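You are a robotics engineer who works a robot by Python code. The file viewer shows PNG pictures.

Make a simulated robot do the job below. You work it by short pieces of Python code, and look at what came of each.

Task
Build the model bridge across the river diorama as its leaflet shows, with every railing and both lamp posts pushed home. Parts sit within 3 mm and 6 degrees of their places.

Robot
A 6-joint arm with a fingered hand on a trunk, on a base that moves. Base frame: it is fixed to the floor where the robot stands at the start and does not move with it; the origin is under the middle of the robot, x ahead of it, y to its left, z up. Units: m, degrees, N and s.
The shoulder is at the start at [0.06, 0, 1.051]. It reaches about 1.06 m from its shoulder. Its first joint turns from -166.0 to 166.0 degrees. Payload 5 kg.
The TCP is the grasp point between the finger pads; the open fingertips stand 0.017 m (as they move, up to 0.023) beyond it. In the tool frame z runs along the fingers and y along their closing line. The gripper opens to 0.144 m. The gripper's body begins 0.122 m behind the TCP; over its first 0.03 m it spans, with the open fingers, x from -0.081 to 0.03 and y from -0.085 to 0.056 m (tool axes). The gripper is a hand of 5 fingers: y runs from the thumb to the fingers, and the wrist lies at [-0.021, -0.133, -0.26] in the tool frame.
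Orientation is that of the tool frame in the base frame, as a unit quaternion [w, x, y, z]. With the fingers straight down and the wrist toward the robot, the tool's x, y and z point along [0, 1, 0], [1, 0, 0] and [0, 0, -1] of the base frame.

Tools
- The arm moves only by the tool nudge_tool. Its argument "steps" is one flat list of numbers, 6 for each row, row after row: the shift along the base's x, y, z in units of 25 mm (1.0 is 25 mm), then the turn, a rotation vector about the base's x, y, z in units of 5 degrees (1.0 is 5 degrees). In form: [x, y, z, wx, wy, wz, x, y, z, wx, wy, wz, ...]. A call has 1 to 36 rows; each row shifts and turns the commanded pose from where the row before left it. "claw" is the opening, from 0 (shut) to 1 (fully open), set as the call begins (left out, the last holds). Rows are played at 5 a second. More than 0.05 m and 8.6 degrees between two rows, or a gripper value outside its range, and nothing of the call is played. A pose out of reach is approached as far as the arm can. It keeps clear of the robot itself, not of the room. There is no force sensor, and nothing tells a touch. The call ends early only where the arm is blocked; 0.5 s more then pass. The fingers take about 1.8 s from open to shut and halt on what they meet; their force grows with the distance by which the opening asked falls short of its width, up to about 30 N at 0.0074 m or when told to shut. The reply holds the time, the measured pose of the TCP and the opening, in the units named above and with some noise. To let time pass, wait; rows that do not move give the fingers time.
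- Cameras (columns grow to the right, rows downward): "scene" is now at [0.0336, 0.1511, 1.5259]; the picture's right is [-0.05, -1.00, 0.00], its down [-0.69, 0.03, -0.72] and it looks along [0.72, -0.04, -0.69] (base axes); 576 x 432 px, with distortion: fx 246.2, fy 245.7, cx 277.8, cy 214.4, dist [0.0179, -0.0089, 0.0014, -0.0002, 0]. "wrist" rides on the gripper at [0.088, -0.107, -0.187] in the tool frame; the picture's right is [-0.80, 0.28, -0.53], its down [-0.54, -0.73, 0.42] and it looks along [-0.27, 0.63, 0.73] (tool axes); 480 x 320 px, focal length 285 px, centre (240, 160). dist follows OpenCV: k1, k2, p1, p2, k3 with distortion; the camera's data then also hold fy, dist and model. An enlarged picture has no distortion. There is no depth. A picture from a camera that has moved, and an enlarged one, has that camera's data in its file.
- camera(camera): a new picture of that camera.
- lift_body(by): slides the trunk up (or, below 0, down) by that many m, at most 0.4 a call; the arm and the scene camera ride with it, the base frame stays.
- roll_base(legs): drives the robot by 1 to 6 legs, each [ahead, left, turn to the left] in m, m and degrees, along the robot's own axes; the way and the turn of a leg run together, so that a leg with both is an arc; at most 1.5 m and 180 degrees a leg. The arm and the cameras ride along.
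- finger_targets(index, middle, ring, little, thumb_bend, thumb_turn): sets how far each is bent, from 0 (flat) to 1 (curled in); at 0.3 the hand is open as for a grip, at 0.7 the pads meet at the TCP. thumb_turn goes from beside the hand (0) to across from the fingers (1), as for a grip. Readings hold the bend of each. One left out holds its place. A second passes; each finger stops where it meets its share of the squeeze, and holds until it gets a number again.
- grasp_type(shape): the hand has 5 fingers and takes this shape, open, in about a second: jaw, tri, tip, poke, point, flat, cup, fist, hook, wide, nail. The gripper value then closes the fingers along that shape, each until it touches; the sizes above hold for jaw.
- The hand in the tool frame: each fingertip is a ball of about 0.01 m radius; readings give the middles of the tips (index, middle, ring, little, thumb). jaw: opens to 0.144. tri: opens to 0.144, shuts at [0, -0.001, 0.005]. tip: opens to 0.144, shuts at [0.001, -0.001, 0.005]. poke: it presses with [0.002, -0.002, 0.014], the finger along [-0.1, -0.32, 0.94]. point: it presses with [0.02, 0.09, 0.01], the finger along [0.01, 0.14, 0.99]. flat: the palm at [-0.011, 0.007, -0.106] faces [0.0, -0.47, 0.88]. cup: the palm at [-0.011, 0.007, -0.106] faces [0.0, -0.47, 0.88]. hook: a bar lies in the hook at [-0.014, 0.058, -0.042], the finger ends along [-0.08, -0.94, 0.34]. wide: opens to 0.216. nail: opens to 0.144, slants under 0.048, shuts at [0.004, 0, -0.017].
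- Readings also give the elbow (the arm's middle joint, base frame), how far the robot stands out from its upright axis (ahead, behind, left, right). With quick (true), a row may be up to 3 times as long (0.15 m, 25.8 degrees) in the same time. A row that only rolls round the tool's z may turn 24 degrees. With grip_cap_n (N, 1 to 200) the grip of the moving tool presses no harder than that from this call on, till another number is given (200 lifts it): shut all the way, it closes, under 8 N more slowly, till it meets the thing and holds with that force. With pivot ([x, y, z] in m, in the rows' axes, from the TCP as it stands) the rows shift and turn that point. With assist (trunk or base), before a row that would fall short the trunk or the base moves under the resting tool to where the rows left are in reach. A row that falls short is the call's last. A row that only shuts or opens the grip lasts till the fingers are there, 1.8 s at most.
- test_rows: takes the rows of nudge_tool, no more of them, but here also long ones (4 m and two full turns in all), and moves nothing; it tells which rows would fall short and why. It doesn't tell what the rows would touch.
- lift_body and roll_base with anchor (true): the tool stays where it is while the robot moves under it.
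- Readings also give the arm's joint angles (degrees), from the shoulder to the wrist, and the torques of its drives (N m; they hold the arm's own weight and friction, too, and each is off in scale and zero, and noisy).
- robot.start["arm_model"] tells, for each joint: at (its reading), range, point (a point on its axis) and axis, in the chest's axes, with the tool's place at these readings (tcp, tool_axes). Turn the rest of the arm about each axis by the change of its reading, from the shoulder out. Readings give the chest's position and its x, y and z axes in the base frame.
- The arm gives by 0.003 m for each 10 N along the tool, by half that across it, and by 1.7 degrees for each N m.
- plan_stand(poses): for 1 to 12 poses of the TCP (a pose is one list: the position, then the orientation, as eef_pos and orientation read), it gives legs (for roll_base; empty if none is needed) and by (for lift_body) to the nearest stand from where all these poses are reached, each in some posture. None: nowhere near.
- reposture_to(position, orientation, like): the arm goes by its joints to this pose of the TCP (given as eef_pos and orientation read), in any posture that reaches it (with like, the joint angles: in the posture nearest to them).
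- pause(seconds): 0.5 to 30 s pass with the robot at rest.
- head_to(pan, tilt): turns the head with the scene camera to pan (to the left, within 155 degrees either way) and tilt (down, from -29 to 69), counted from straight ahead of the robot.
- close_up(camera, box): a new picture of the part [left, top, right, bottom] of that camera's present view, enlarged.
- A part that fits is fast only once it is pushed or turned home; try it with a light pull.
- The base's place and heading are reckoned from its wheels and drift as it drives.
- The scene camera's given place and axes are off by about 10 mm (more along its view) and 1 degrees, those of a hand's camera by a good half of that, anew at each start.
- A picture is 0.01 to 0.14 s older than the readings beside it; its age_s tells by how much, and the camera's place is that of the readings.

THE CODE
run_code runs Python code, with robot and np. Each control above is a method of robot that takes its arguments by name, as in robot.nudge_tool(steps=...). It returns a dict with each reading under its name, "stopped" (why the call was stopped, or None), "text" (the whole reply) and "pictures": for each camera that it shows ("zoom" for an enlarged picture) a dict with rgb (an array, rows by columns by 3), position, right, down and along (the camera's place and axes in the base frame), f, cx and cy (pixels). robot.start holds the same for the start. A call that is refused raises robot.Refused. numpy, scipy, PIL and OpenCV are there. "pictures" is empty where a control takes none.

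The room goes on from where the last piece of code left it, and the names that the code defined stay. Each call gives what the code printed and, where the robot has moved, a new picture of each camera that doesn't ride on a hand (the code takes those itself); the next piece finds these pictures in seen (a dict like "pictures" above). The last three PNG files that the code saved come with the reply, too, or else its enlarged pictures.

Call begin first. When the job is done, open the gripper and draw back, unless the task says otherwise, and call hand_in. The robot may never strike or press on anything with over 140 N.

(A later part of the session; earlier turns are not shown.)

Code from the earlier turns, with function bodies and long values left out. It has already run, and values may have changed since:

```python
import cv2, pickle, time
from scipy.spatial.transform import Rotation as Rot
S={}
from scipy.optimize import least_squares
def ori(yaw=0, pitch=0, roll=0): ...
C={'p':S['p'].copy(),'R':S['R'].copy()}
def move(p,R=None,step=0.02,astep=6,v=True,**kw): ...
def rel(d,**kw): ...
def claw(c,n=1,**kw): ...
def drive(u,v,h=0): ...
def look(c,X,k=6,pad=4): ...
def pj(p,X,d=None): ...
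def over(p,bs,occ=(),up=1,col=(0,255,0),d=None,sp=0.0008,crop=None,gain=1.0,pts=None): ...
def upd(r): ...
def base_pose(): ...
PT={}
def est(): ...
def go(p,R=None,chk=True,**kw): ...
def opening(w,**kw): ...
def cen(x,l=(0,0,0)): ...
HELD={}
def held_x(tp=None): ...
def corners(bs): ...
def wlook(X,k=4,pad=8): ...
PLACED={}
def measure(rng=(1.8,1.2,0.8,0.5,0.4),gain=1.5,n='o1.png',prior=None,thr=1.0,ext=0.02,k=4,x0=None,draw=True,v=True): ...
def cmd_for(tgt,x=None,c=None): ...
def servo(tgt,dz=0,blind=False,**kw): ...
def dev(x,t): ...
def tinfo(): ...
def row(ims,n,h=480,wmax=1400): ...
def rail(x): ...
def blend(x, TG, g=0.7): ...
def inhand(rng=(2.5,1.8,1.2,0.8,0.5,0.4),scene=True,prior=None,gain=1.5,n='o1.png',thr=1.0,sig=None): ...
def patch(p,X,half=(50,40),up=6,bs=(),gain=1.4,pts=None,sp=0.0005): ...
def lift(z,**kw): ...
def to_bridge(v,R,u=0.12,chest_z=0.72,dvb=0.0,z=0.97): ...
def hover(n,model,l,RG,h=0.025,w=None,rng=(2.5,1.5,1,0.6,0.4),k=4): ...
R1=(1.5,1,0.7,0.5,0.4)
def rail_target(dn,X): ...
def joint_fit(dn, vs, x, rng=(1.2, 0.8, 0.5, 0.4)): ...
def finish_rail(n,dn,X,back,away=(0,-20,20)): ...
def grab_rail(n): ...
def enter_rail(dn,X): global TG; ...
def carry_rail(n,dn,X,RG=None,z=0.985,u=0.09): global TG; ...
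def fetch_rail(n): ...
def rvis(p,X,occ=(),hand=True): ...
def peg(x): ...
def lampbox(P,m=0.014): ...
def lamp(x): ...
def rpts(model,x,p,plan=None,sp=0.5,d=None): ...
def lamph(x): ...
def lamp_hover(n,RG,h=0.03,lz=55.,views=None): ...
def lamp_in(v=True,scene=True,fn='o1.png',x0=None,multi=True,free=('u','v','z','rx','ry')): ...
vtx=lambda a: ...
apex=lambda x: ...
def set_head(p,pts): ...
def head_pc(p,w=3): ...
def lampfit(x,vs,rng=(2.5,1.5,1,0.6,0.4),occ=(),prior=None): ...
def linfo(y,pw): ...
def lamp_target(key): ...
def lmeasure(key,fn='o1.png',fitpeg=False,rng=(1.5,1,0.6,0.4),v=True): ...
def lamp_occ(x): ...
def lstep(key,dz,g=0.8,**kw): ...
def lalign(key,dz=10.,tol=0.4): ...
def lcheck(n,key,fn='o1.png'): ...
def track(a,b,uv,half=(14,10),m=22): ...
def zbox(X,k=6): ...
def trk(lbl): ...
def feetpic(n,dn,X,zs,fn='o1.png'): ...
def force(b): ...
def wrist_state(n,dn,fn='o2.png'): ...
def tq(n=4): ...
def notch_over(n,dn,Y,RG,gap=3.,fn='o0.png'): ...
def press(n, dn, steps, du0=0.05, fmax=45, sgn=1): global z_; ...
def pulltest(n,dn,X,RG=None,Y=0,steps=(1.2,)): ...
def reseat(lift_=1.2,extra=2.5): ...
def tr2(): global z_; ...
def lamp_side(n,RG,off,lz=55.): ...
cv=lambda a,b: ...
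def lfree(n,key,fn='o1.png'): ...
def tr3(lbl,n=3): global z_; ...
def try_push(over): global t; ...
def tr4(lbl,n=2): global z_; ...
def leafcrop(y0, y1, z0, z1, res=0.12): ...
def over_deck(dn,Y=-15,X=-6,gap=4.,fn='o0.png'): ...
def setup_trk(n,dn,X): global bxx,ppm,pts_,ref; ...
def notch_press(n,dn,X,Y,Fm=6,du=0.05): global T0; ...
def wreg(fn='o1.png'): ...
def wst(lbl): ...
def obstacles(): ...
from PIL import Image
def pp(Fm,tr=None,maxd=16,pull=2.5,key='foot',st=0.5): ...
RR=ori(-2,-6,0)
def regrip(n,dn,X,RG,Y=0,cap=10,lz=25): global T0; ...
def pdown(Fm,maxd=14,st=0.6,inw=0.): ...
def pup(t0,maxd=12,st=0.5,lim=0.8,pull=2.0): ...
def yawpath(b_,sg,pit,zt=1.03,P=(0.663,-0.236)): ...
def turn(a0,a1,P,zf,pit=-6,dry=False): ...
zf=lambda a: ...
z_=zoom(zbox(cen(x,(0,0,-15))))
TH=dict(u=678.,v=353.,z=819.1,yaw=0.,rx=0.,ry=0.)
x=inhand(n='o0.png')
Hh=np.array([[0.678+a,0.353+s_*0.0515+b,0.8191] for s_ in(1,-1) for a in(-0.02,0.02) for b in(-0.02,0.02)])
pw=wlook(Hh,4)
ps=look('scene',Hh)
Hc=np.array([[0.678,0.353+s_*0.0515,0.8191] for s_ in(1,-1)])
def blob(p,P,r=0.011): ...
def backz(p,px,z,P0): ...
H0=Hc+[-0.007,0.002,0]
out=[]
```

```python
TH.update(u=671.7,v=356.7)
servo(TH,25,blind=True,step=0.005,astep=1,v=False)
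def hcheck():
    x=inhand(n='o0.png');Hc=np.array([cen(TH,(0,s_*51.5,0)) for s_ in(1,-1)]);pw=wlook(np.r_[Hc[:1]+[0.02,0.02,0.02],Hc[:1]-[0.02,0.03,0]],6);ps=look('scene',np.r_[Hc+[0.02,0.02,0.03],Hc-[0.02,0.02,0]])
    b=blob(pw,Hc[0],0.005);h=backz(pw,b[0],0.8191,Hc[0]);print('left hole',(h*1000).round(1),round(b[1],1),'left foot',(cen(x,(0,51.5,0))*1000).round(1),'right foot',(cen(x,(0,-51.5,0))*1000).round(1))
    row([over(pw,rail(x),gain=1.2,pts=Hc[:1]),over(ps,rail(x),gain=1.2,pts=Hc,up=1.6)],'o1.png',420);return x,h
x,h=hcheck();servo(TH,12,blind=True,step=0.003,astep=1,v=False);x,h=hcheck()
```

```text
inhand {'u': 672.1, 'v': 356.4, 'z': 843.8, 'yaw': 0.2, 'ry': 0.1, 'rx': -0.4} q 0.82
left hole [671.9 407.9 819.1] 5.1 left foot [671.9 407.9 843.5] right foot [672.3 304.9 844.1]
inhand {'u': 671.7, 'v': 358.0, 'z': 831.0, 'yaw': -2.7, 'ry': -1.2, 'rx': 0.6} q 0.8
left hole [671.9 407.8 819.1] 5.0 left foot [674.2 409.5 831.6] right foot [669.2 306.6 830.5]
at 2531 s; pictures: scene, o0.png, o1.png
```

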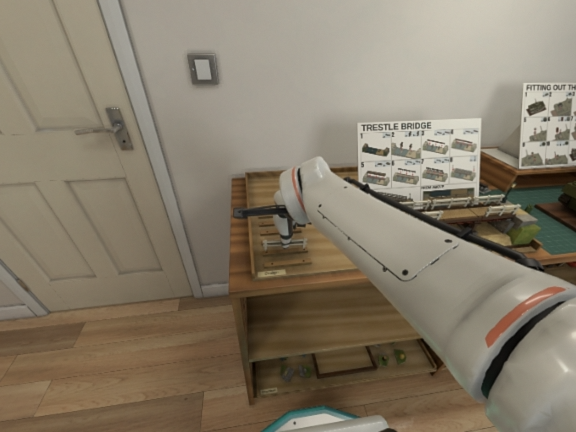

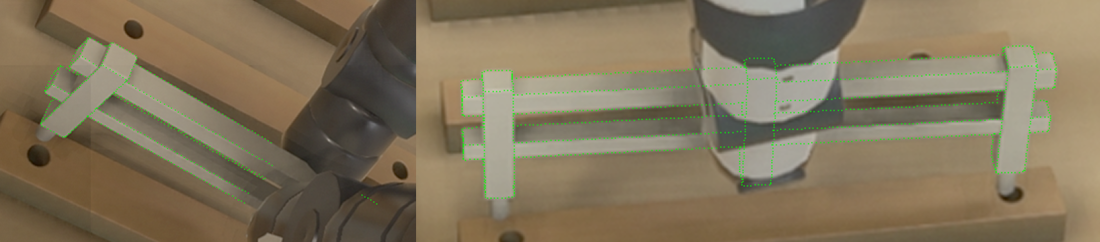

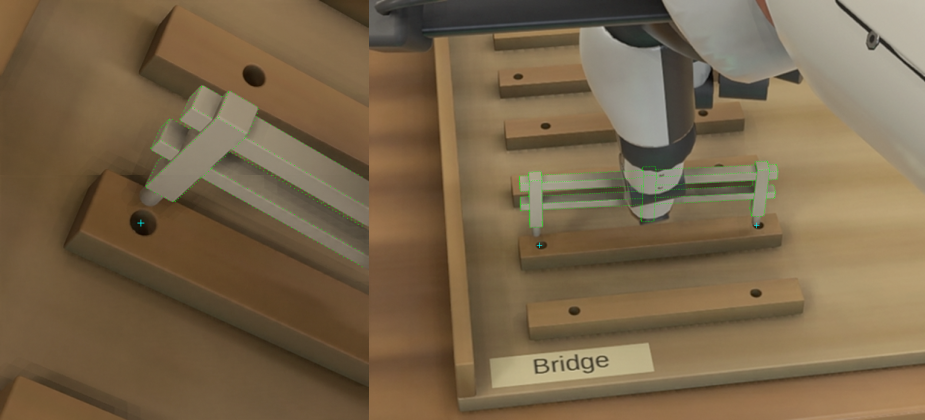

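```python
print(tinfo(),S['r']['joint angles'],Rot.from_matrix(est()[1]@RR.T).as_rotvec(degrees=True).round(1),Rot.from_matrix(C['R']@RR.T).as_rotvec(degrees=True).round(1))
def hservo(dz,g=0.8):
    x=held_x();p,R=cmd_for(dict(blend(x,TH,g),z=TH['z']+dz),x,(C['p'],C['R']));r=move(p,R,step=0.002,astep=1,v=False);return hcheck()
x,h=hservo(12);x,h=hservo(10.5)
```

```text
([2.8, 9.6, 6.3], [2.6, -12.0, 4.3], array([-178.6,   -4.9,   88. ])) [-10.0, -24.9, 0.0, 127.6, -28.5, 42.5, 13.7] [-0.6 -0.2 -2.7] [-0.6 -0.3 -2.7]
inhand {'u': 672.4, 'v': 356.5, 'z': 830.7, 'yaw': -0.0, 'ry': -0.6, 'rx': 0.1} q 0.8
left hole [671.4 407.4 819.1] 4.8 left foot [672.4 408.  830.9] right foot [672.3 305.  830.6]
inhand {'u': 672.4, 'v': 357.1, 'z': 829.5, 'yaw': -0.1, 'ry': -0.3, 'rx': 0.1} q 0.8
left hole [671.6 407.2 819.1] 4.7 left foot [672.4 408.6 829.6] right foot [672.3 305.6 829.4]
at 2533 s; pictures: scene, o0.png, o1.png
```

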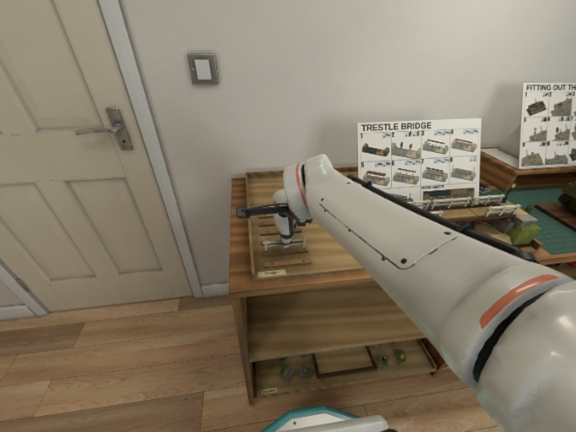

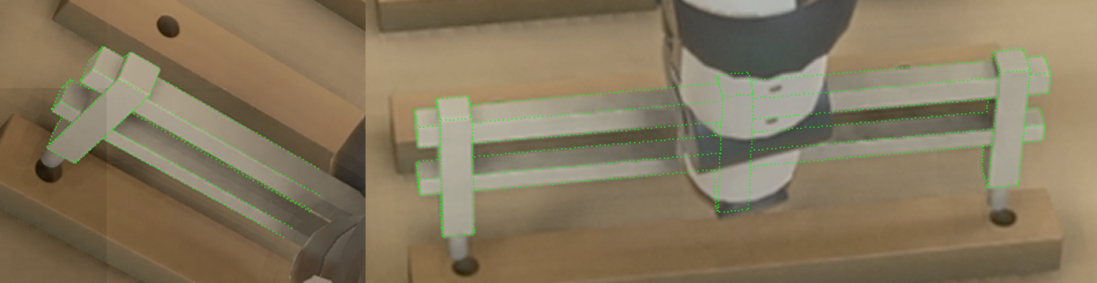

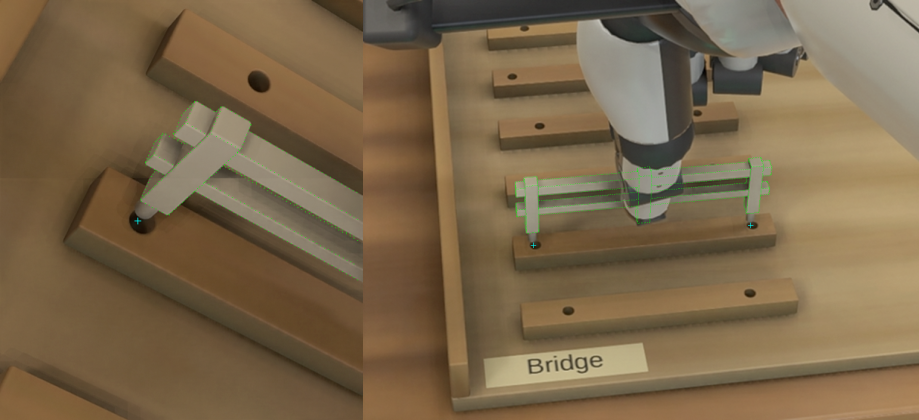

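```python
T0=tq(3)[0];rel([-0.6,-0.7,-1],v=False,step=0.001);rel([0,0,-4.5],v=False,step=0.001);x=inhand(n='o0.png');print(tq(3)[0]-T0)
if x['z']<825.5 and abs(x['rx'])<1.2:
    rel([0,0,-(x['z']-819.6)],v=False,step=0.001);x=inhand(n='o0.png');print(tq(3)[0]-T0)
    if x['z']<821:
        opening(0.013);rel([0,0,10],step=0.003,v=False);rel([0,0,25],step=0.008,v=False);PT['r4']=dict(PT['r4'],u=671.7,v=356.7,z=819.1,yaw=0.,rx=0.,ry=0.)
        pw=wlook(corners(rail(PT['r4'])),4);row([over(pw,rail(PT['r4']),gain=1.2)],'o1.png',420)
```

```text
inhand {'u': 671.8, 'v': 356.7, 'z': 824.0, 'yaw': 1.3, 'ry': 0.0, 'rx': 1.9} q 0.78
[-0.5433  0.39   -0.0833  0.89    0.26    0.2067  0.0733]
at 2538 s; pictures: scene, o0.png
```

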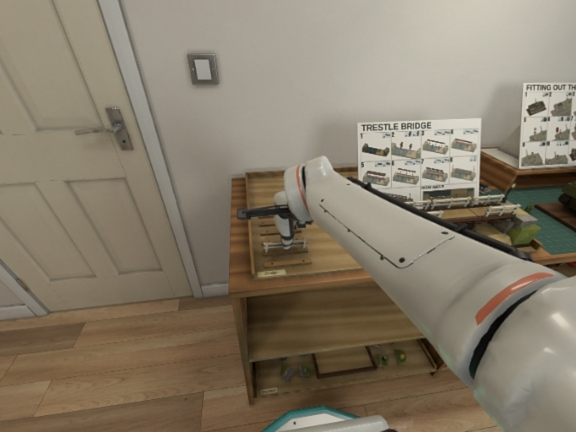

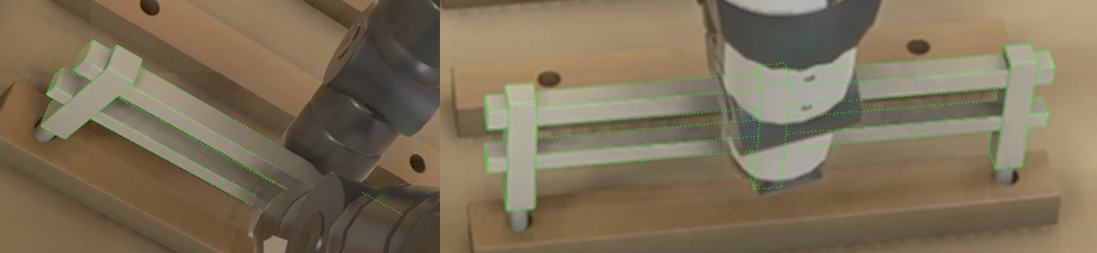

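```python
c_=cen(x,(0,-51.5,0));Rz=Rot.from_euler('z',-0.9,degrees=True).as_matrix();move(Rz@(C['p']-c_)+c_+[0,0,0.0005],Rz@C['R'],step=0.001,astep=0.4,v=False)
rel([0,0,-1.5],v=False,step=0.001);x=inhand(n='o0.png');print(tq(3)[0]-T0)
if x['z']<824.5 and abs(x['rx'])<1.6:
    rel([0,0,-(x['z']-819.6)],v=False,step=0.001);x=inhand(n='o0.png');print(tq(3)[0]-T0)
    if x['z']<821:
        opening(0.013);rel([0,0,10],step=0.003,v=False);rel([0,0,25],step=0.008,v=False);PT['r4']=dict(PT['r4'],u=671.7,v=356.7,z=819.1,yaw=0.,rx=0.,ry=0.)
        pw=wlook(corners(rail(PT['r4'])),4);row([over(pw,rail(PT['r4']),gain=1.2)],'o1.png',420)
```

```text
inhand {'u': 673.2, 'v': 356.0, 'z': 823.4, 'yaw': -0.1, 'ry': -1.4, 'rx': -0.2} q 0.81
[-0.0867 -0.39   -0.17    0.3333 -0.01    0.01    0.0233]
inhand {'u': 673.0, 'v': 356.3, 'z': 819.5, 'yaw': -0.3, 'ry': 0.3, 'rx': -0.1} q 0.81
[ 0.12   -0.01    0.1967  0.1933 -0.0133  0.0233  0.0267]
at 2547 s; pictures: scene, o0.png, o1.png
```

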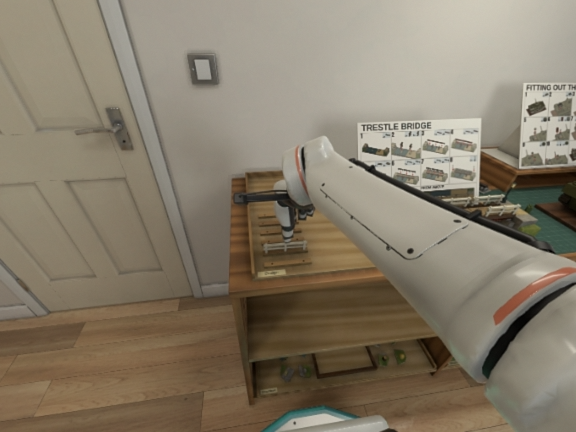

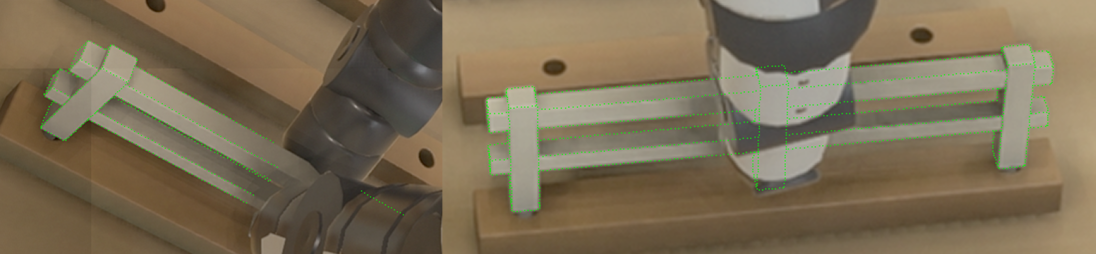

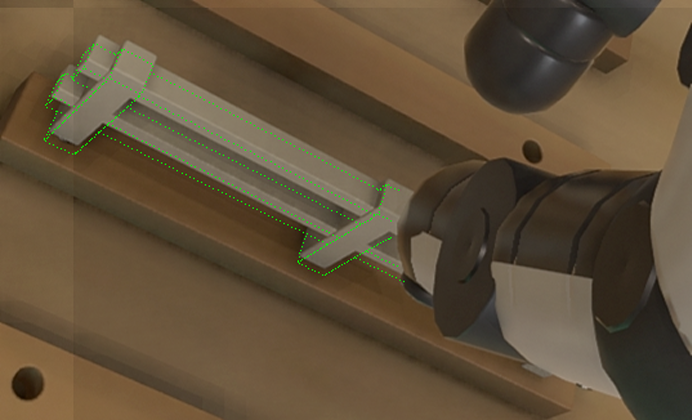

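```python
PT['r4']['u']=673.
rel([0,0,30],step=0.01,v=False);go([base_pose()[0]+0.56,0.33,1.0],RR,v=False);drive(0.10,0.28)
to_bridge(-0.122,RR,z=0.99,u=0.12)
n,dn,X='r1','dL',25.35
PT[n]=dict(PT[n],**dict(rail_target(dn,X),z=894.8));PLACED[n]=(rail,PT[n])
regrip(n,dn,X,RR,cap=12)
for dz in(1.5,3): rel([0,0,dz],v=False,step=0.001);tr4('up')
rel([0,0,5],v=False,step=0.002);tr4('up');rel([0,0,30],v=False,step=0.005)
del PLACED[n];x=inhand(n='o0.png');X=-25.35;TG=rail_target(dn,X)
servo(TG,40,blind=True,step=0.008,astep=2);x=measure();print(dev(x,TG))
```

```text
base [ 0.1015  0.2807 -0.2179] None tcp [0.6607 0.3089 0.9996]
base [ 0.1196 -0.1299 -0.4254] None tcp [ 0.6903 -0.1312  0.9983]
chest z 0.7195 tcp [ 0.6904 -0.1294  0.9997]
{'u': '686.24±0.14', 'v': '-124.47±0.06', 'yaw': '-0.24±0.05'} n 531 inl 0.77
hover r1 {'u': -0.59, 'v': 1.5, 'z': 0.0, 'yaw': -0.05, 'ry': 0.0, 'rx': 0.0} 0.9
open [0.4 0.6 0.1] {'postL': [-0.0, -0.03], 'postR': [-0.0, -0.01], 'midP': [0.01, -0.05], 'kerbL': [-0.01, -0.02], 'kerbR': [-0.01, 0.12]}
w 0.0038 ([2.3, 9.3, 5.2], [-0.4, -13.0, 4.5])
shut [-0.7 -0.5 -0.1] {'postL': [-0.22, 1.88], 'postR': [-0.26, 0.54], 'midP': [-0.82, 3.87], 'kerbL': [0.06, 0.21], 'kerbR': [-0.12, 0.63]}
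up [-0.2 -0.7 -0.3] {'postL': [0.02, 3.75], 'postR': [0.03, 3.43], 'midP': [-1.2, 5.59], 'kerbL': [0.01, 0.35], 'kerbR': [-0.16, 0.6]}
up [-0.6 -0.1 -1. ] {'postL': [0.02, 6.73], 'postR': [-0.05, 5.86], 'midP': [-1.2, 8.48], 'kerbL': [-0.01, 0.34], 'kerbR': [-0.2, 0.62]}
up [-0.8  0.6 -0.2] {'postL': [0.31, -1.02], 'postR': [-0.42, -0.05], 'midP': [-2.7, 4.19], 'kerbL': [0.02, 0.43], 'kerbR': [-0.15, 0.64]}
inhand {'u': 715.3, 'v': -120.8, 'z': 935.8, 'yaw': 1.1, 'ry': 0.1, 'rx': 0.1} q 0.78
at [ 0.6631 -0.1235  0.9623] err [0.5 0.9 0.5] [-0.1 -0.3  0.1] w 0.0022 q [1.2, -17.3, 0.0, 93.2, -21.0, 72.2, -18.4]
{'u': '663.46±0.14', 'v': '-123.16±0.06', 'z': '933.37±0.10', 'yaw': '0.01±0.13', 'ry': '0.67±0.25', 'rx': '0.20±0.10'} n 7480 inl 0.69
  cam corr [[0.5, -0.7, 0.2], [1.1, -0.7, 0.0]] q 0.66 inhand [ 0.9 -2.7 28.4] tool vis-cmd [-0.4 -1.6 -0.9]
{'u': 0.49, 'v': -0.52, 'z': 39.07, 'yaw': -0.43, 'ry': 0.67, 'rx': 0.2}
at 2578 s; pictures: scene, o0.png, o1.png
```

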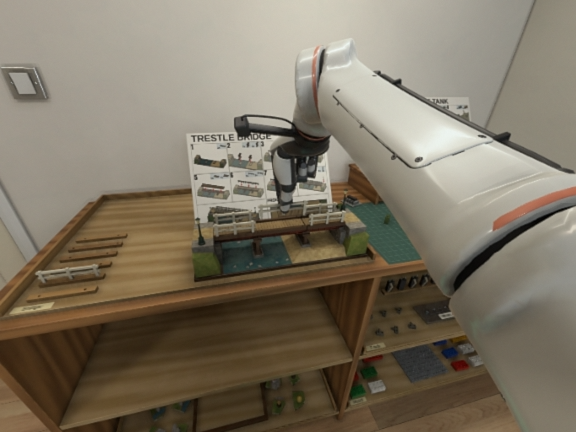

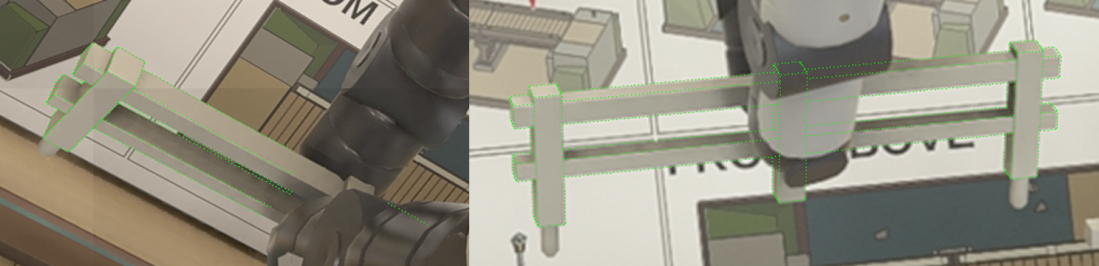

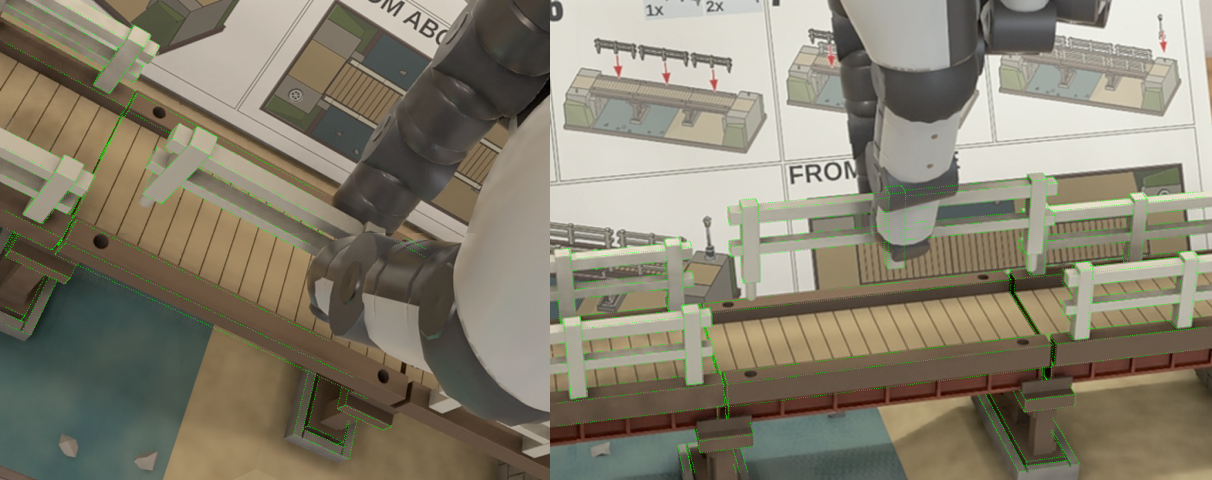

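```python
def try_in(n,dn,X,Fm=3.5,test=True):
    global T0,TG
    ok=enter_rail(dn,X);print(ok)
    e,dd=joint_fit(dn,measure.vs,measure.x);print(e,dd)
    if not ok: return False
    rel([0,0,-(np.mean([e[0][2],e[1][2]])-2.4)],v=False,step=0.001);setup_trk(n,dn,X);T0=tq(4)[0]
    pdown(Fm,st=0.7)
    for i in range(8):
        rel([0,0,0.7],v=False);F,t=tr4('rel',2)
        if (F[0]+F[1])/2<2: break
    if test:
        for i in range(4):
            rel([0,0,0.7],v=False);F,t=tr4('up',2)
            if F[1]<-2: break
    return True
try_in(n,dn,X);Image.fromarray(z_['rgb']).save('o0.png')
```

```text
17 {'u': 0.27, 'v': -1.31, 'z': 17.13, 'yaw': -0.19, 'ry': -0.62, 'rx': -0.02} ([1.8, 8.8, 5.8], [1.3, -12.0, 3.3]) 0.69
11.5 {'u': 0.18, 'v': -0.09, 'z': 11.24, 'yaw': -0.13, 'ry': -0.44, 'rx': 0.0} ([1.8, 8.8, 5.8], [1.3, -12.0, 3.3]) 0.69
{'u': '689.45±0.05', 'v': '-121.91±0.05', 'yaw': '0.24±0.06'} n 5965 inl 0.8
10.3 {'u': -0.36, 'v': 0.21, 'z': 10.24, 'yaw': 0.17, 'ry': -0.05, 'rx': 0.2} ([1.8, 8.8, 5.8], [1.3, -12.0, 3.3]) 0.78
10.3 {'u': -0.08, 'v': 0.59, 'z': 10.84, 'yaw': 0.1, 'ry': 0.01, 'rx': 0.07} ([1.8, 8.8, 5.8], [1.3, -12.0, 3.3]) 0.79
10.3 {'u': -0.01, 'v': 0.21, 'z': 10.36, 'yaw': 0.14, 'ry': -0.04, 'rx': 0.17} ([1.8, 8.8, 5.8], [1.3, -12.0, 3.3]) 0.78
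5.3 {'u': 0.3, 'v': 0.04, 'z': 5.73, 'yaw': -0.08, 'ry': 0.14, 'rx': -0.13} ([1.8, 8.8, 5.8], [1.3, -12.0, 3.3]) 0.8
True
[array([-24.92,  51.56,   5.59]), array([-24.91, -51.44,   5.72])] {'u': -0.14, 'v': -0.05, 'z': 0.09, 'yaw': -0.02, 'ry': -0.06, 'rx': -0.01}
dn -0.7 [-0.3  0.2 -0.2] {'postL': [-0.4, 0.54], 'postR': [-0.43, 0.6], 'midP': [-0.26, 0.59], 'kerbL': [0.01, -0.04], 'kerbR': [-0.02, 0.08]}
dn -1.4 [-0.2 -0.3 -0.4] {'postL': [-0.81, -0.73], 'postR': [-0.87, -0.7], 'midP': [-0.76, -0.85], 'kerbL': [-0.08, 0.24], 'kerbR': [-0.08, 0.13]}
dn -2.1 [0.8 0.1 0.3] {'postL': [-0.31, -1.43], 'postR': [-0.3, -1.38], 'midP': [-0.51, -1.51], 'kerbL': [-0.05, 0.16], 'kerbR': [-0.05, 0.08]}
dn -2.8 [1.4 1.  1. ] {'postL': [-0.7, -1.33], 'postR': [-0.7, -1.29], 'midP': [-0.96, -1.55], 'kerbL': [-0.12, 0.27], 'kerbR': [-0.1, 0.16]}
dn -3.5 [5.  3.5 2.4] {'postL': [-0.67, -1.38], 'postR': [-0.65, -1.38], 'midP': [-0.8, -1.93], 'kerbL': [-0.09, 0.2], 'kerbR': [-0.1, 0.14]}
rel [2.8 2.5 2.3] {'postL': [-0.89, -1.31], 'postR': [-0.89, -1.21], 'midP': [-0.8, -1.79], 'kerbL': [-0.17, 0.25], 'kerbR': [-0.17, 0.22]}
rel [1.8 1.5 0.9] {'postL': [-0.38, -1.22], 'postR': [-0.42, -1.01], 'midP': [-0.65, -1.45], 'kerbL': [-0.01, 0.18], 'kerbR': [-0.02, 0.07]}
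up [ 0.2 -0.2 -0. ] {'postL': [0.19, -0.63], 'postR': [0.11, -0.86], 'midP': [0.23, -0.96], 'kerbL': [0.08, 0.12], 'kerbR': [0.07, 0.07]}
up [ 0.4 -0.   0.4] {'postL': [-0.23, -0.13], 'postR': [-0.25, -0.13], 'midP': [-0.51, -0.14], 'kerbL': [0.07, 0.06], 'kerbR': [0.06, 0.01]}
up [ 0.5  0.4 -0.2] {'postL': [0.21, 0.86], 'postR': [0.14, 0.11], 'midP': [0.38, 0.49], 'kerbL': [0.11, 0.01], 'kerbR': [0.09, -0.02]}
up [-0.2 -0.4 -0. ] {'postL': [-0.37, 1.17], 'postR': [-0.34, 1.07], 'midP': [-0.62, 1.37], 'kerbL': [0.11, 0.01], 'kerbR': [0.09, -0.02]}
at 2605 s; pictures: scene, o1.png, o0.png
```

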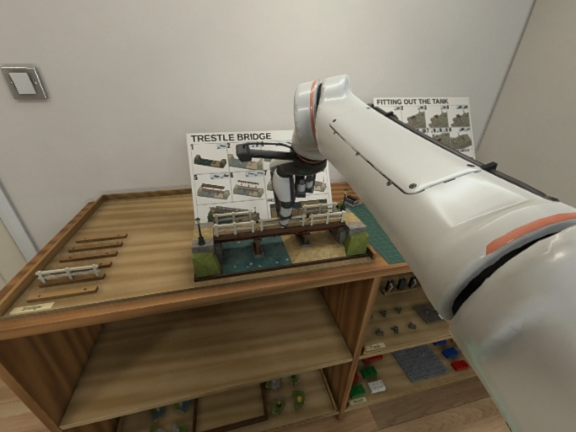

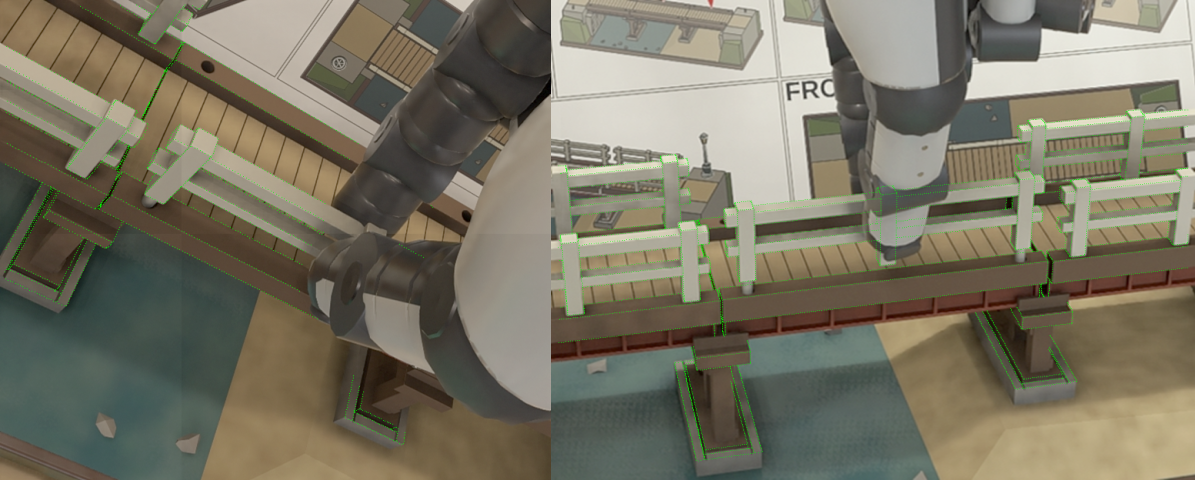

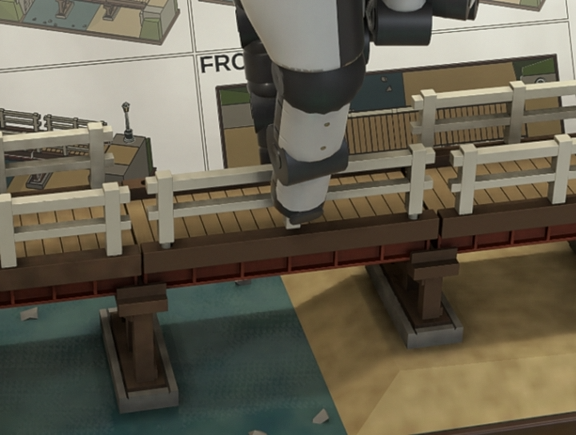

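```python
rel([0,0,-2],v=False,step=0.001);pdown(2)
finish_rail(n,dn,X,[0,0,0.8])
print(fetch_rail('r4'))
```

```text
dn -0.6 [ 0.2 -0.8  0.1] {'postL': [0.01, -0.79], 'postR': [-0.05, -0.39], 'midP': [-0.16, -0.62], 'kerbL': [0.11, 0.01], 'kerbR': [0.09, 0.0]}
dn -1.2 [ 1.5  0.3 -0.3] {'postL': [-0.37, -0.92], 'postR': [-0.47, -0.76], 'midP': [-0.33, -0.89], 'kerbL': [0.08, 0.09], 'kerbR': [0.05, 0.02]}
dn -1.8 [2.9 2.2 1.1] {'postL': [-0.06, -1.16], 'postR': [-0.24, -0.94], 'midP': [0.11, -1.34], 'kerbL': [0.12, -0.02], 'kerbR': [0.07, -0.0]}
([array([-25.46,  51.45,   0.52]), array([-25.17, -51.55,   0.31])], {'u': 0.14, 'v': -0.27, 'z': -0.19, 'yaw': 0.14, 'ry': -0.17, 'rx': 0.09}, array([ 0.4, -2. , -0. ]))
{'u': '689.33±0.06', 'v': '-122.20±0.05', 'yaw': '0.29±0.06'} n 5243 inl 0.81
chest z 0.8203 tcp [ 0.6904 -0.1297  1.0994]
base [ 0.0982  0.298  -0.1704] None tcp [0.6669 0.2991 1.0999]
base [ 0.2008  0.2994 -0.1591] None tcp [0.7691 0.3009 1.0991]
t: 2626.1
eef_pos: [0.6238, 0.4249, 0.9795]
orientation: [0.015, 0.663, 0.748, 0.015]
grip_width: 0.0108
shape: tip
bend: [0.65, 0.93, 0.95, 0.96, 0.67, 1.0]
fingertips: [[0.0002, 0.0159, 0.0057], [-0.0133, -0.0051, -0.0672], [-0.035, -0.0102, -0.0786], [-0.052, -0.0115, -0.0879], [0.0, -0.0174, 0.0
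Traceback (most recent call last):
  File "code176", line 7, in fetch_rail
    go([PT[n]['u']/1000,0.353,0.95],ori(0,-3,0),v=False)
    ~~^^^^^^^^^^^^^^^^^^^^^^^^^^^^^^^^^^^^^^^^^^^^^^^^^^
  File "code33", line 25, in go
    r=move(np.array(p)+b[:3]/1000,rv(np.radians(b[3:]))@R,**kw)
  File "code14", line 17, in move
    r=play(rows(C['p'],C['R'],p,R,step,astep),**kw)
  File "code103", line 11, in play
    print(r['text'][:300]);after_base();raise RuntimeError(f"move not as commanded: {r['stopped']} err {e.round(1)}")
                                        ^^^^^^^^^^^^^^^^^^^^^^^^^^^^^^^^^^^^^^^^^^^^^^^^^^^^^^^^^^^^^^^^^^^^^^^^^^^^^
RuntimeError: move not as commanded: None err [-18.   11.  -29.5   0.1  -0.6   0.3]
at 2626 s; pictures: scene, o1.png
```

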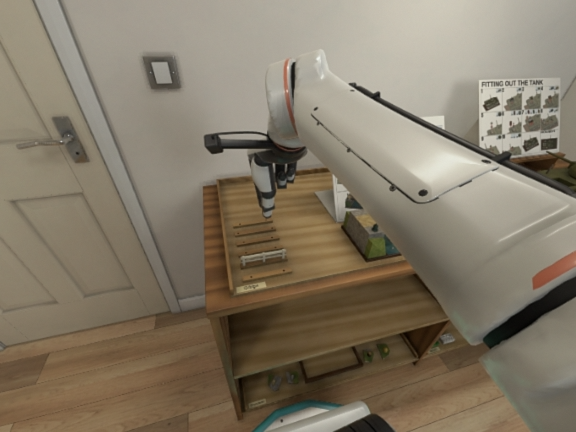

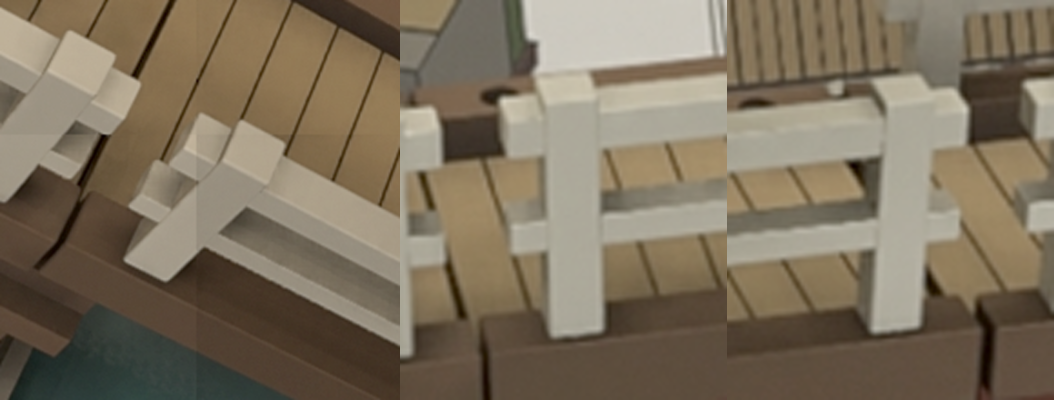

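```python
print(S['r']['joint angles'],S['r']['text'][-300:])
go([0.72,0.34,1.0],ori(0,-3,0),v=False);drive(0.15,0.30);upd(robot.head_to(pan=-8,tilt=36))
go([0.673,0.353,0.95],ori(0,-3,0),step=0.012)
n='r4';q=hover(n,rail,(0,0,25),ori(0,-3,0),h=0.026)
if q>0.65: grab_rail(n)
```

```text
[-4.5, -25.6, 0.0, 110.3, -21.5, 65.7, -12.4] [0.0, -110.0]
trunk travel left (down, up): [-0.23, 0.36]
robot x, y, heading: [0.1425, 0.3216, 7.0]
stands out: [0.548, 0.319, 0.319, 0.319]
chest position: [0.1424, 0.3212, 0.8211]
chest axes: [[0.9925, 0.1226, -0.0001], [-0.1226, 0.9925, -0.0005], [0.0, 0.0005, 1.0]]
head pan, tilt: [-14.9, 36.0]
base [ 0.1505  0.2996 -0.1129] None tcp [0.6701 0.3394 1.0007]
at [0.6721 0.3537 0.9506] err [ 0.9 -0.7 -0.6] [-0.1 -0.2  0.1] w 0.0108 q [-5.9, -21.4, 0.0, 111.5, -20.5, 58.8, -8.1]
hover r4 {'u': 1.13, 'v': -2.9, 'z': 0.0, 'yaw': -0.74, 'ry': 0.0, 'rx': 0.0} 0.89
width 0.0023 ([1.1, 10.1, 5.7], [0.0, -11.4, 4.2])
inhand {'u': 675.3, 'v': 353.8, 'z': 863.1, 'yaw': 2.6, 'ry': 1.9, 'rx': -0.5} q 0.8
([1.1, 10.1, 5.7], [0.0, -11.4, 4.2], array([179.7,  -4.9,  85.5]))
at 2641 s; pictures: scene, o0.png, o1.png
```

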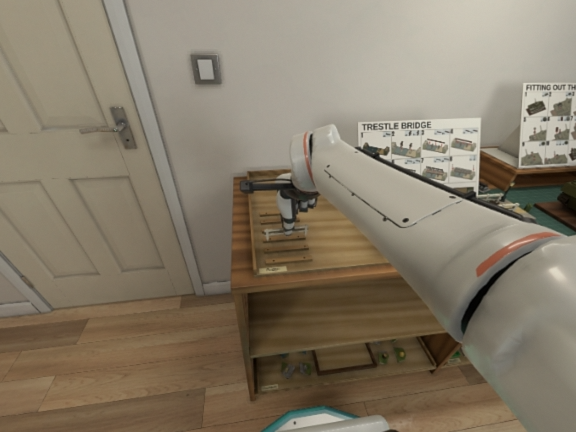

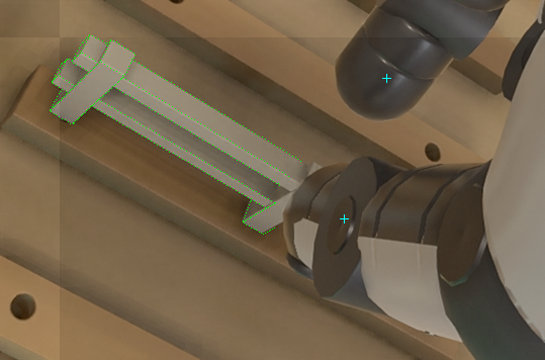

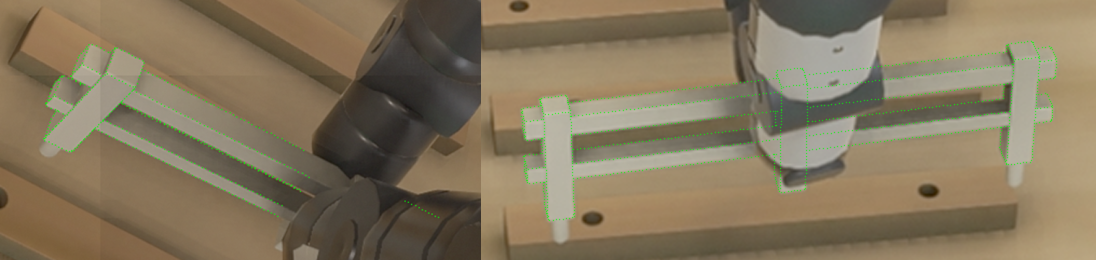

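```python
n,dn,X='r4','dL',25.35
rel([0,0,40],v=False,step=0.01);carry_rail(n,dn,X,u=0.12)
```

```text
base [ 0.12    0.2803 -0.1242] None tcp [0.7092 0.3091 0.9906]
base [ 0.1195 -0.1238 -0.2571] None tcp [ 0.6918 -0.1243  0.999 ]
chest z 0.7207 tcp [ 0.6919 -0.1245  0.9993]
{'u': '688.02±0.15', 'v': '-127.79±0.07', 'yaw': '-0.22±0.05'} n 478 inl 0.8
inhand {'u': 696.9, 'v': -116.0, 'z': 953.8, 'yaw': 1.4, 'ry': -0.8, 'rx': -0.8} q 0.78
at [ 0.714  -0.1234  0.9622] err [1.3 1.  1.3] [-0.1  0.1 -0.2] w 0.0021 q [2.8, -8.8, 0.0, 85.6, -19.2, 71.5, -19.4]
{'u': '716.30±0.14', 'v': '-122.16±0.06', 'z': '931.66±0.10', 'yaw': '0.39±0.13', 'ry': '-0.22±0.26', 'rx': '0.32±0.09'} n 6939 inl 0.82
  cam corr [[0.5, 0.1, -0.2], [1.7, -0.7, -0.5]] q 0.8 inhand [ 0.9 -1.7 30.8] tool vis-cmd [-0.3 -1.  -1. ]
{'u': 1.62, 'v': -0.08, 'z': 37.36, 'yaw': 0.1, 'ry': -0.22, 'rx': 0.32}
at 2654 s; pictures: scene, o0.png, o1.png
```

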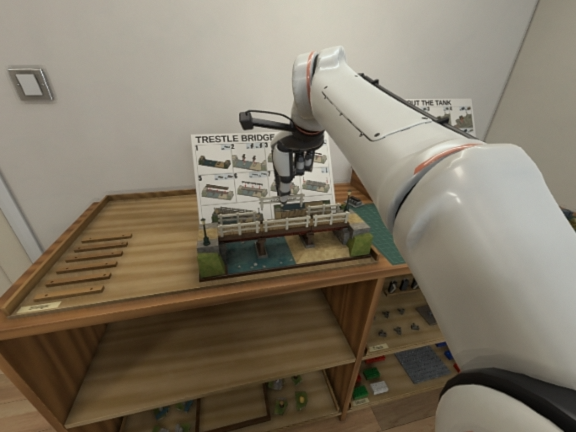

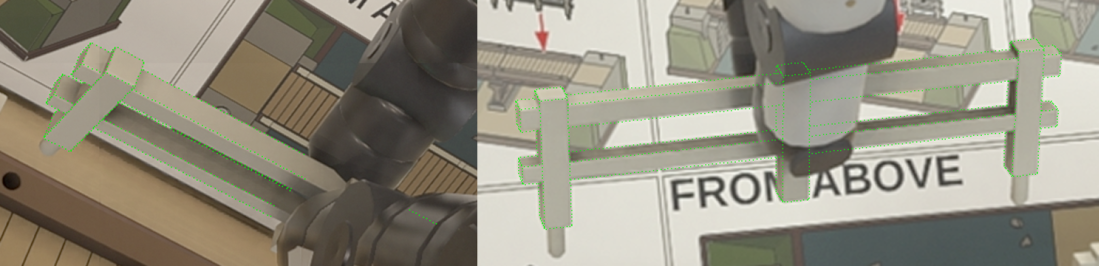

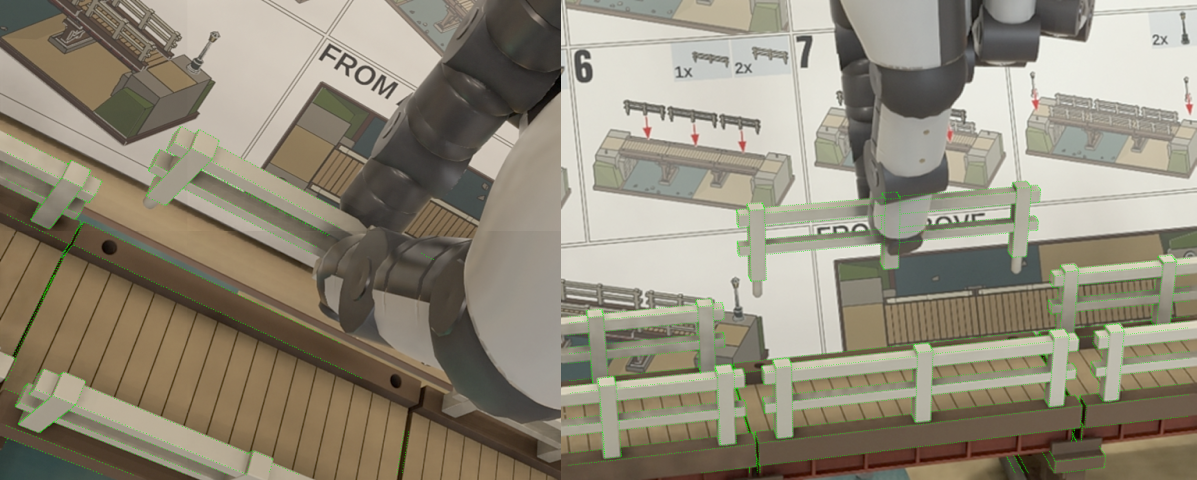

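```python
try_in(n,dn,X)
def footpic(n,dn,X,fn='o0.png'):
    y=PT[dn];s=HELD['x']['Sp']/2;P=cen(y,(X,s,18));pw=wlook(np.array([P+[0.012,0.012,0.01],P-[0.012,0.012,0.005]]),6);row([patch(pw,P,(120,100),2)],fn,400)
footpic(n,dn,X)
x=measure(v=False,rng=R1);print(joint_fit(dn,measure.vs,x))
```

```text
17 {'u': 1.09, 'v': -0.96, 'z': 19.43, 'yaw': 0.16, 'ry': -1.11, 'rx': -0.24} ([1.1, 10.1, 5.7], [1.1, -10.7, 4.2]) 0.82
11.5 {'u': -0.23, 'v': -0.05, 'z': 10.98, 'yaw': -0.26, 'ry': 0.67, 'rx': -0.07} ([1.1, 10.1, 5.7], [1.1, -10.7, 4.2]) 0.81
{'u': '689.28±0.05', 'v': '-122.12±0.04', 'yaw': '0.25±0.06'} n 6436 inl 0.83
5.3 {'u': 0.29, 'v': 0.02, 'z': 4.77, 'yaw': -0.09, 'ry': -0.33, 'rx': -0.44} ([1.1, 10.1, 5.7], [1.1, -10.7, 4.2]) 0.78
True
[array([25.57, 51.7 ,  4.69]), array([ 25.53, -51.29,   5.59])] {'u': 0.05, 'v': -0.15, 'z': -0.39, 'yaw': -0.05, 'ry': 0.2, 'rx': 0.09}
dn -0.7 [-0.9  0.5  0. ] {'postL': [0.61, 0.03], 'postR': [0.48, -0.15], 'midP': [0.86, -0.02], 'kerbL': [-0.01, 0.12], 'kerbR': [-0.04, 0.05]}
dn -1.4 [-0.8  0.8  0. ] {'postL': [0.09, -0.86], 'postR': [0.01, -0.8], 'midP': [0.38, -1.0], 'kerbL': [-0.02, 0.09], 'kerbR': [-0.02, 0.05]}
dn -2.1 [-1.   0.4 -0.1] {'postL': [0.65, -1.28], 'postR': [0.41, -1.41], 'midP': [0.77, -1.46], 'kerbL': [0.0, 0.09], 'kerbR': [0.01, 0.0]}
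dn -2.8 [1.3 1.3 1.4] {'postL': [0.69, -1.77], 'postR': [0.41, -2.17], 'midP': [0.58, -2.47], 'kerbL': [0.02, 0.4], 'kerbR': [-0.05, 0.22]}
dn -3.5 [1.3 1.7 1.1] {'postL': [0.69, -1.76], 'postR': [0.43, -2.19], 'midP': [0.57, -2.47], 'kerbL': [0.03, 0.24], 'kerbR': [-0.03, 0.18]}
dn -4.2 [3.4 3.2 3. ] {'postL': [0.54, -1.74], 'postR': [0.13, -2.1], 'midP': [0.57, -2.53], 'kerbL': [-0.09, 1.02], 'kerbR': [-0.15, 0.94]}
dn -4.9 [6.2 5.2 5.8] {'postL': [0.35, -1.97], 'postR': [0.02, -2.25], 'midP': [0.59, -3.08], 'kerbL': [-0.3, 2.27], 'kerbR': [-0.29, 0.26]}
rel [4.7 3.8 3.1] {'postL': [0.37, -1.79], 'postR': [-0.0, -2.04], 'midP': [0.66, -2.47], 'kerbL': [-0.19, 1.09], 'kerbR': [-0.26, 0.72]}
rel [3.  2.  2.5] {'postL': [0.0, -2.02], 'postR': [-0.28, -2.26], 'midP': [-0.56, -2.89], 'kerbL': [-0.29, 2.03], 'kerbR': [-0.31, 0.2]}
rel [2.9 2.3 1.1] {'postL': [0.44, -1.9], 'postR': [0.11, -2.18], 'midP': [0.58, -2.54], 'kerbL': [0.03, 0.6], 'kerbR': [-0.05, 0.47]}
rel [-1.2  0.2 -0.7] {'postL': [1.02, -1.46], 'postR': [0.59, -1.95], 'midP': [0.7, -1.87], 'kerbL': [0.14, 0.22], 'kerbR': [0.07, 0.16]}
up [-0.7  0.4  0.3] {'postL': [0.38, -1.09], 'postR': [0.5, -1.99], 'midP': [-0.31, -1.94], 'kerbL': [-0.11, 0.51], 'kerbR': [0.07, -0.22]}
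up [-1.1  0.5 -0.5] {'postL': [0.01, -0.04], 'postR': [0.36, 0.31], 'midP': [-0.28, -0.02], 'kerbL': [-0.21, 0.87], 'kerbR': [-0.01, -0.13]}
up [-1.4  0.1  0.1] {'postL': [0.21, 0.18], 'postR': [0.45, 0.08], 'midP': [0.01, 0.01], 'kerbL': [-0.19, 0.91], 'kerbR': [-0.0, -0.14]}
up [-0.5 -0.7 -0.2] {'postL': [0.42, 1.26], 'postR': [0.51, 0.32], 'midP': [0.61, 0.93], 'kerbL': [-0.23, 0.72], 'kerbR': [-0.03, -0.07]}
([array([26.34, 51.53,  2.89]), array([ 25.02, -51.45,   4.12])], {'u': 0.08, 'v': -0.16, 'z': -0.5, 'yaw': -0.3, 'ry': 0.05, 'rx': 0.35})
at 2687 s; pictures: scene, o0.png, o1.png
```

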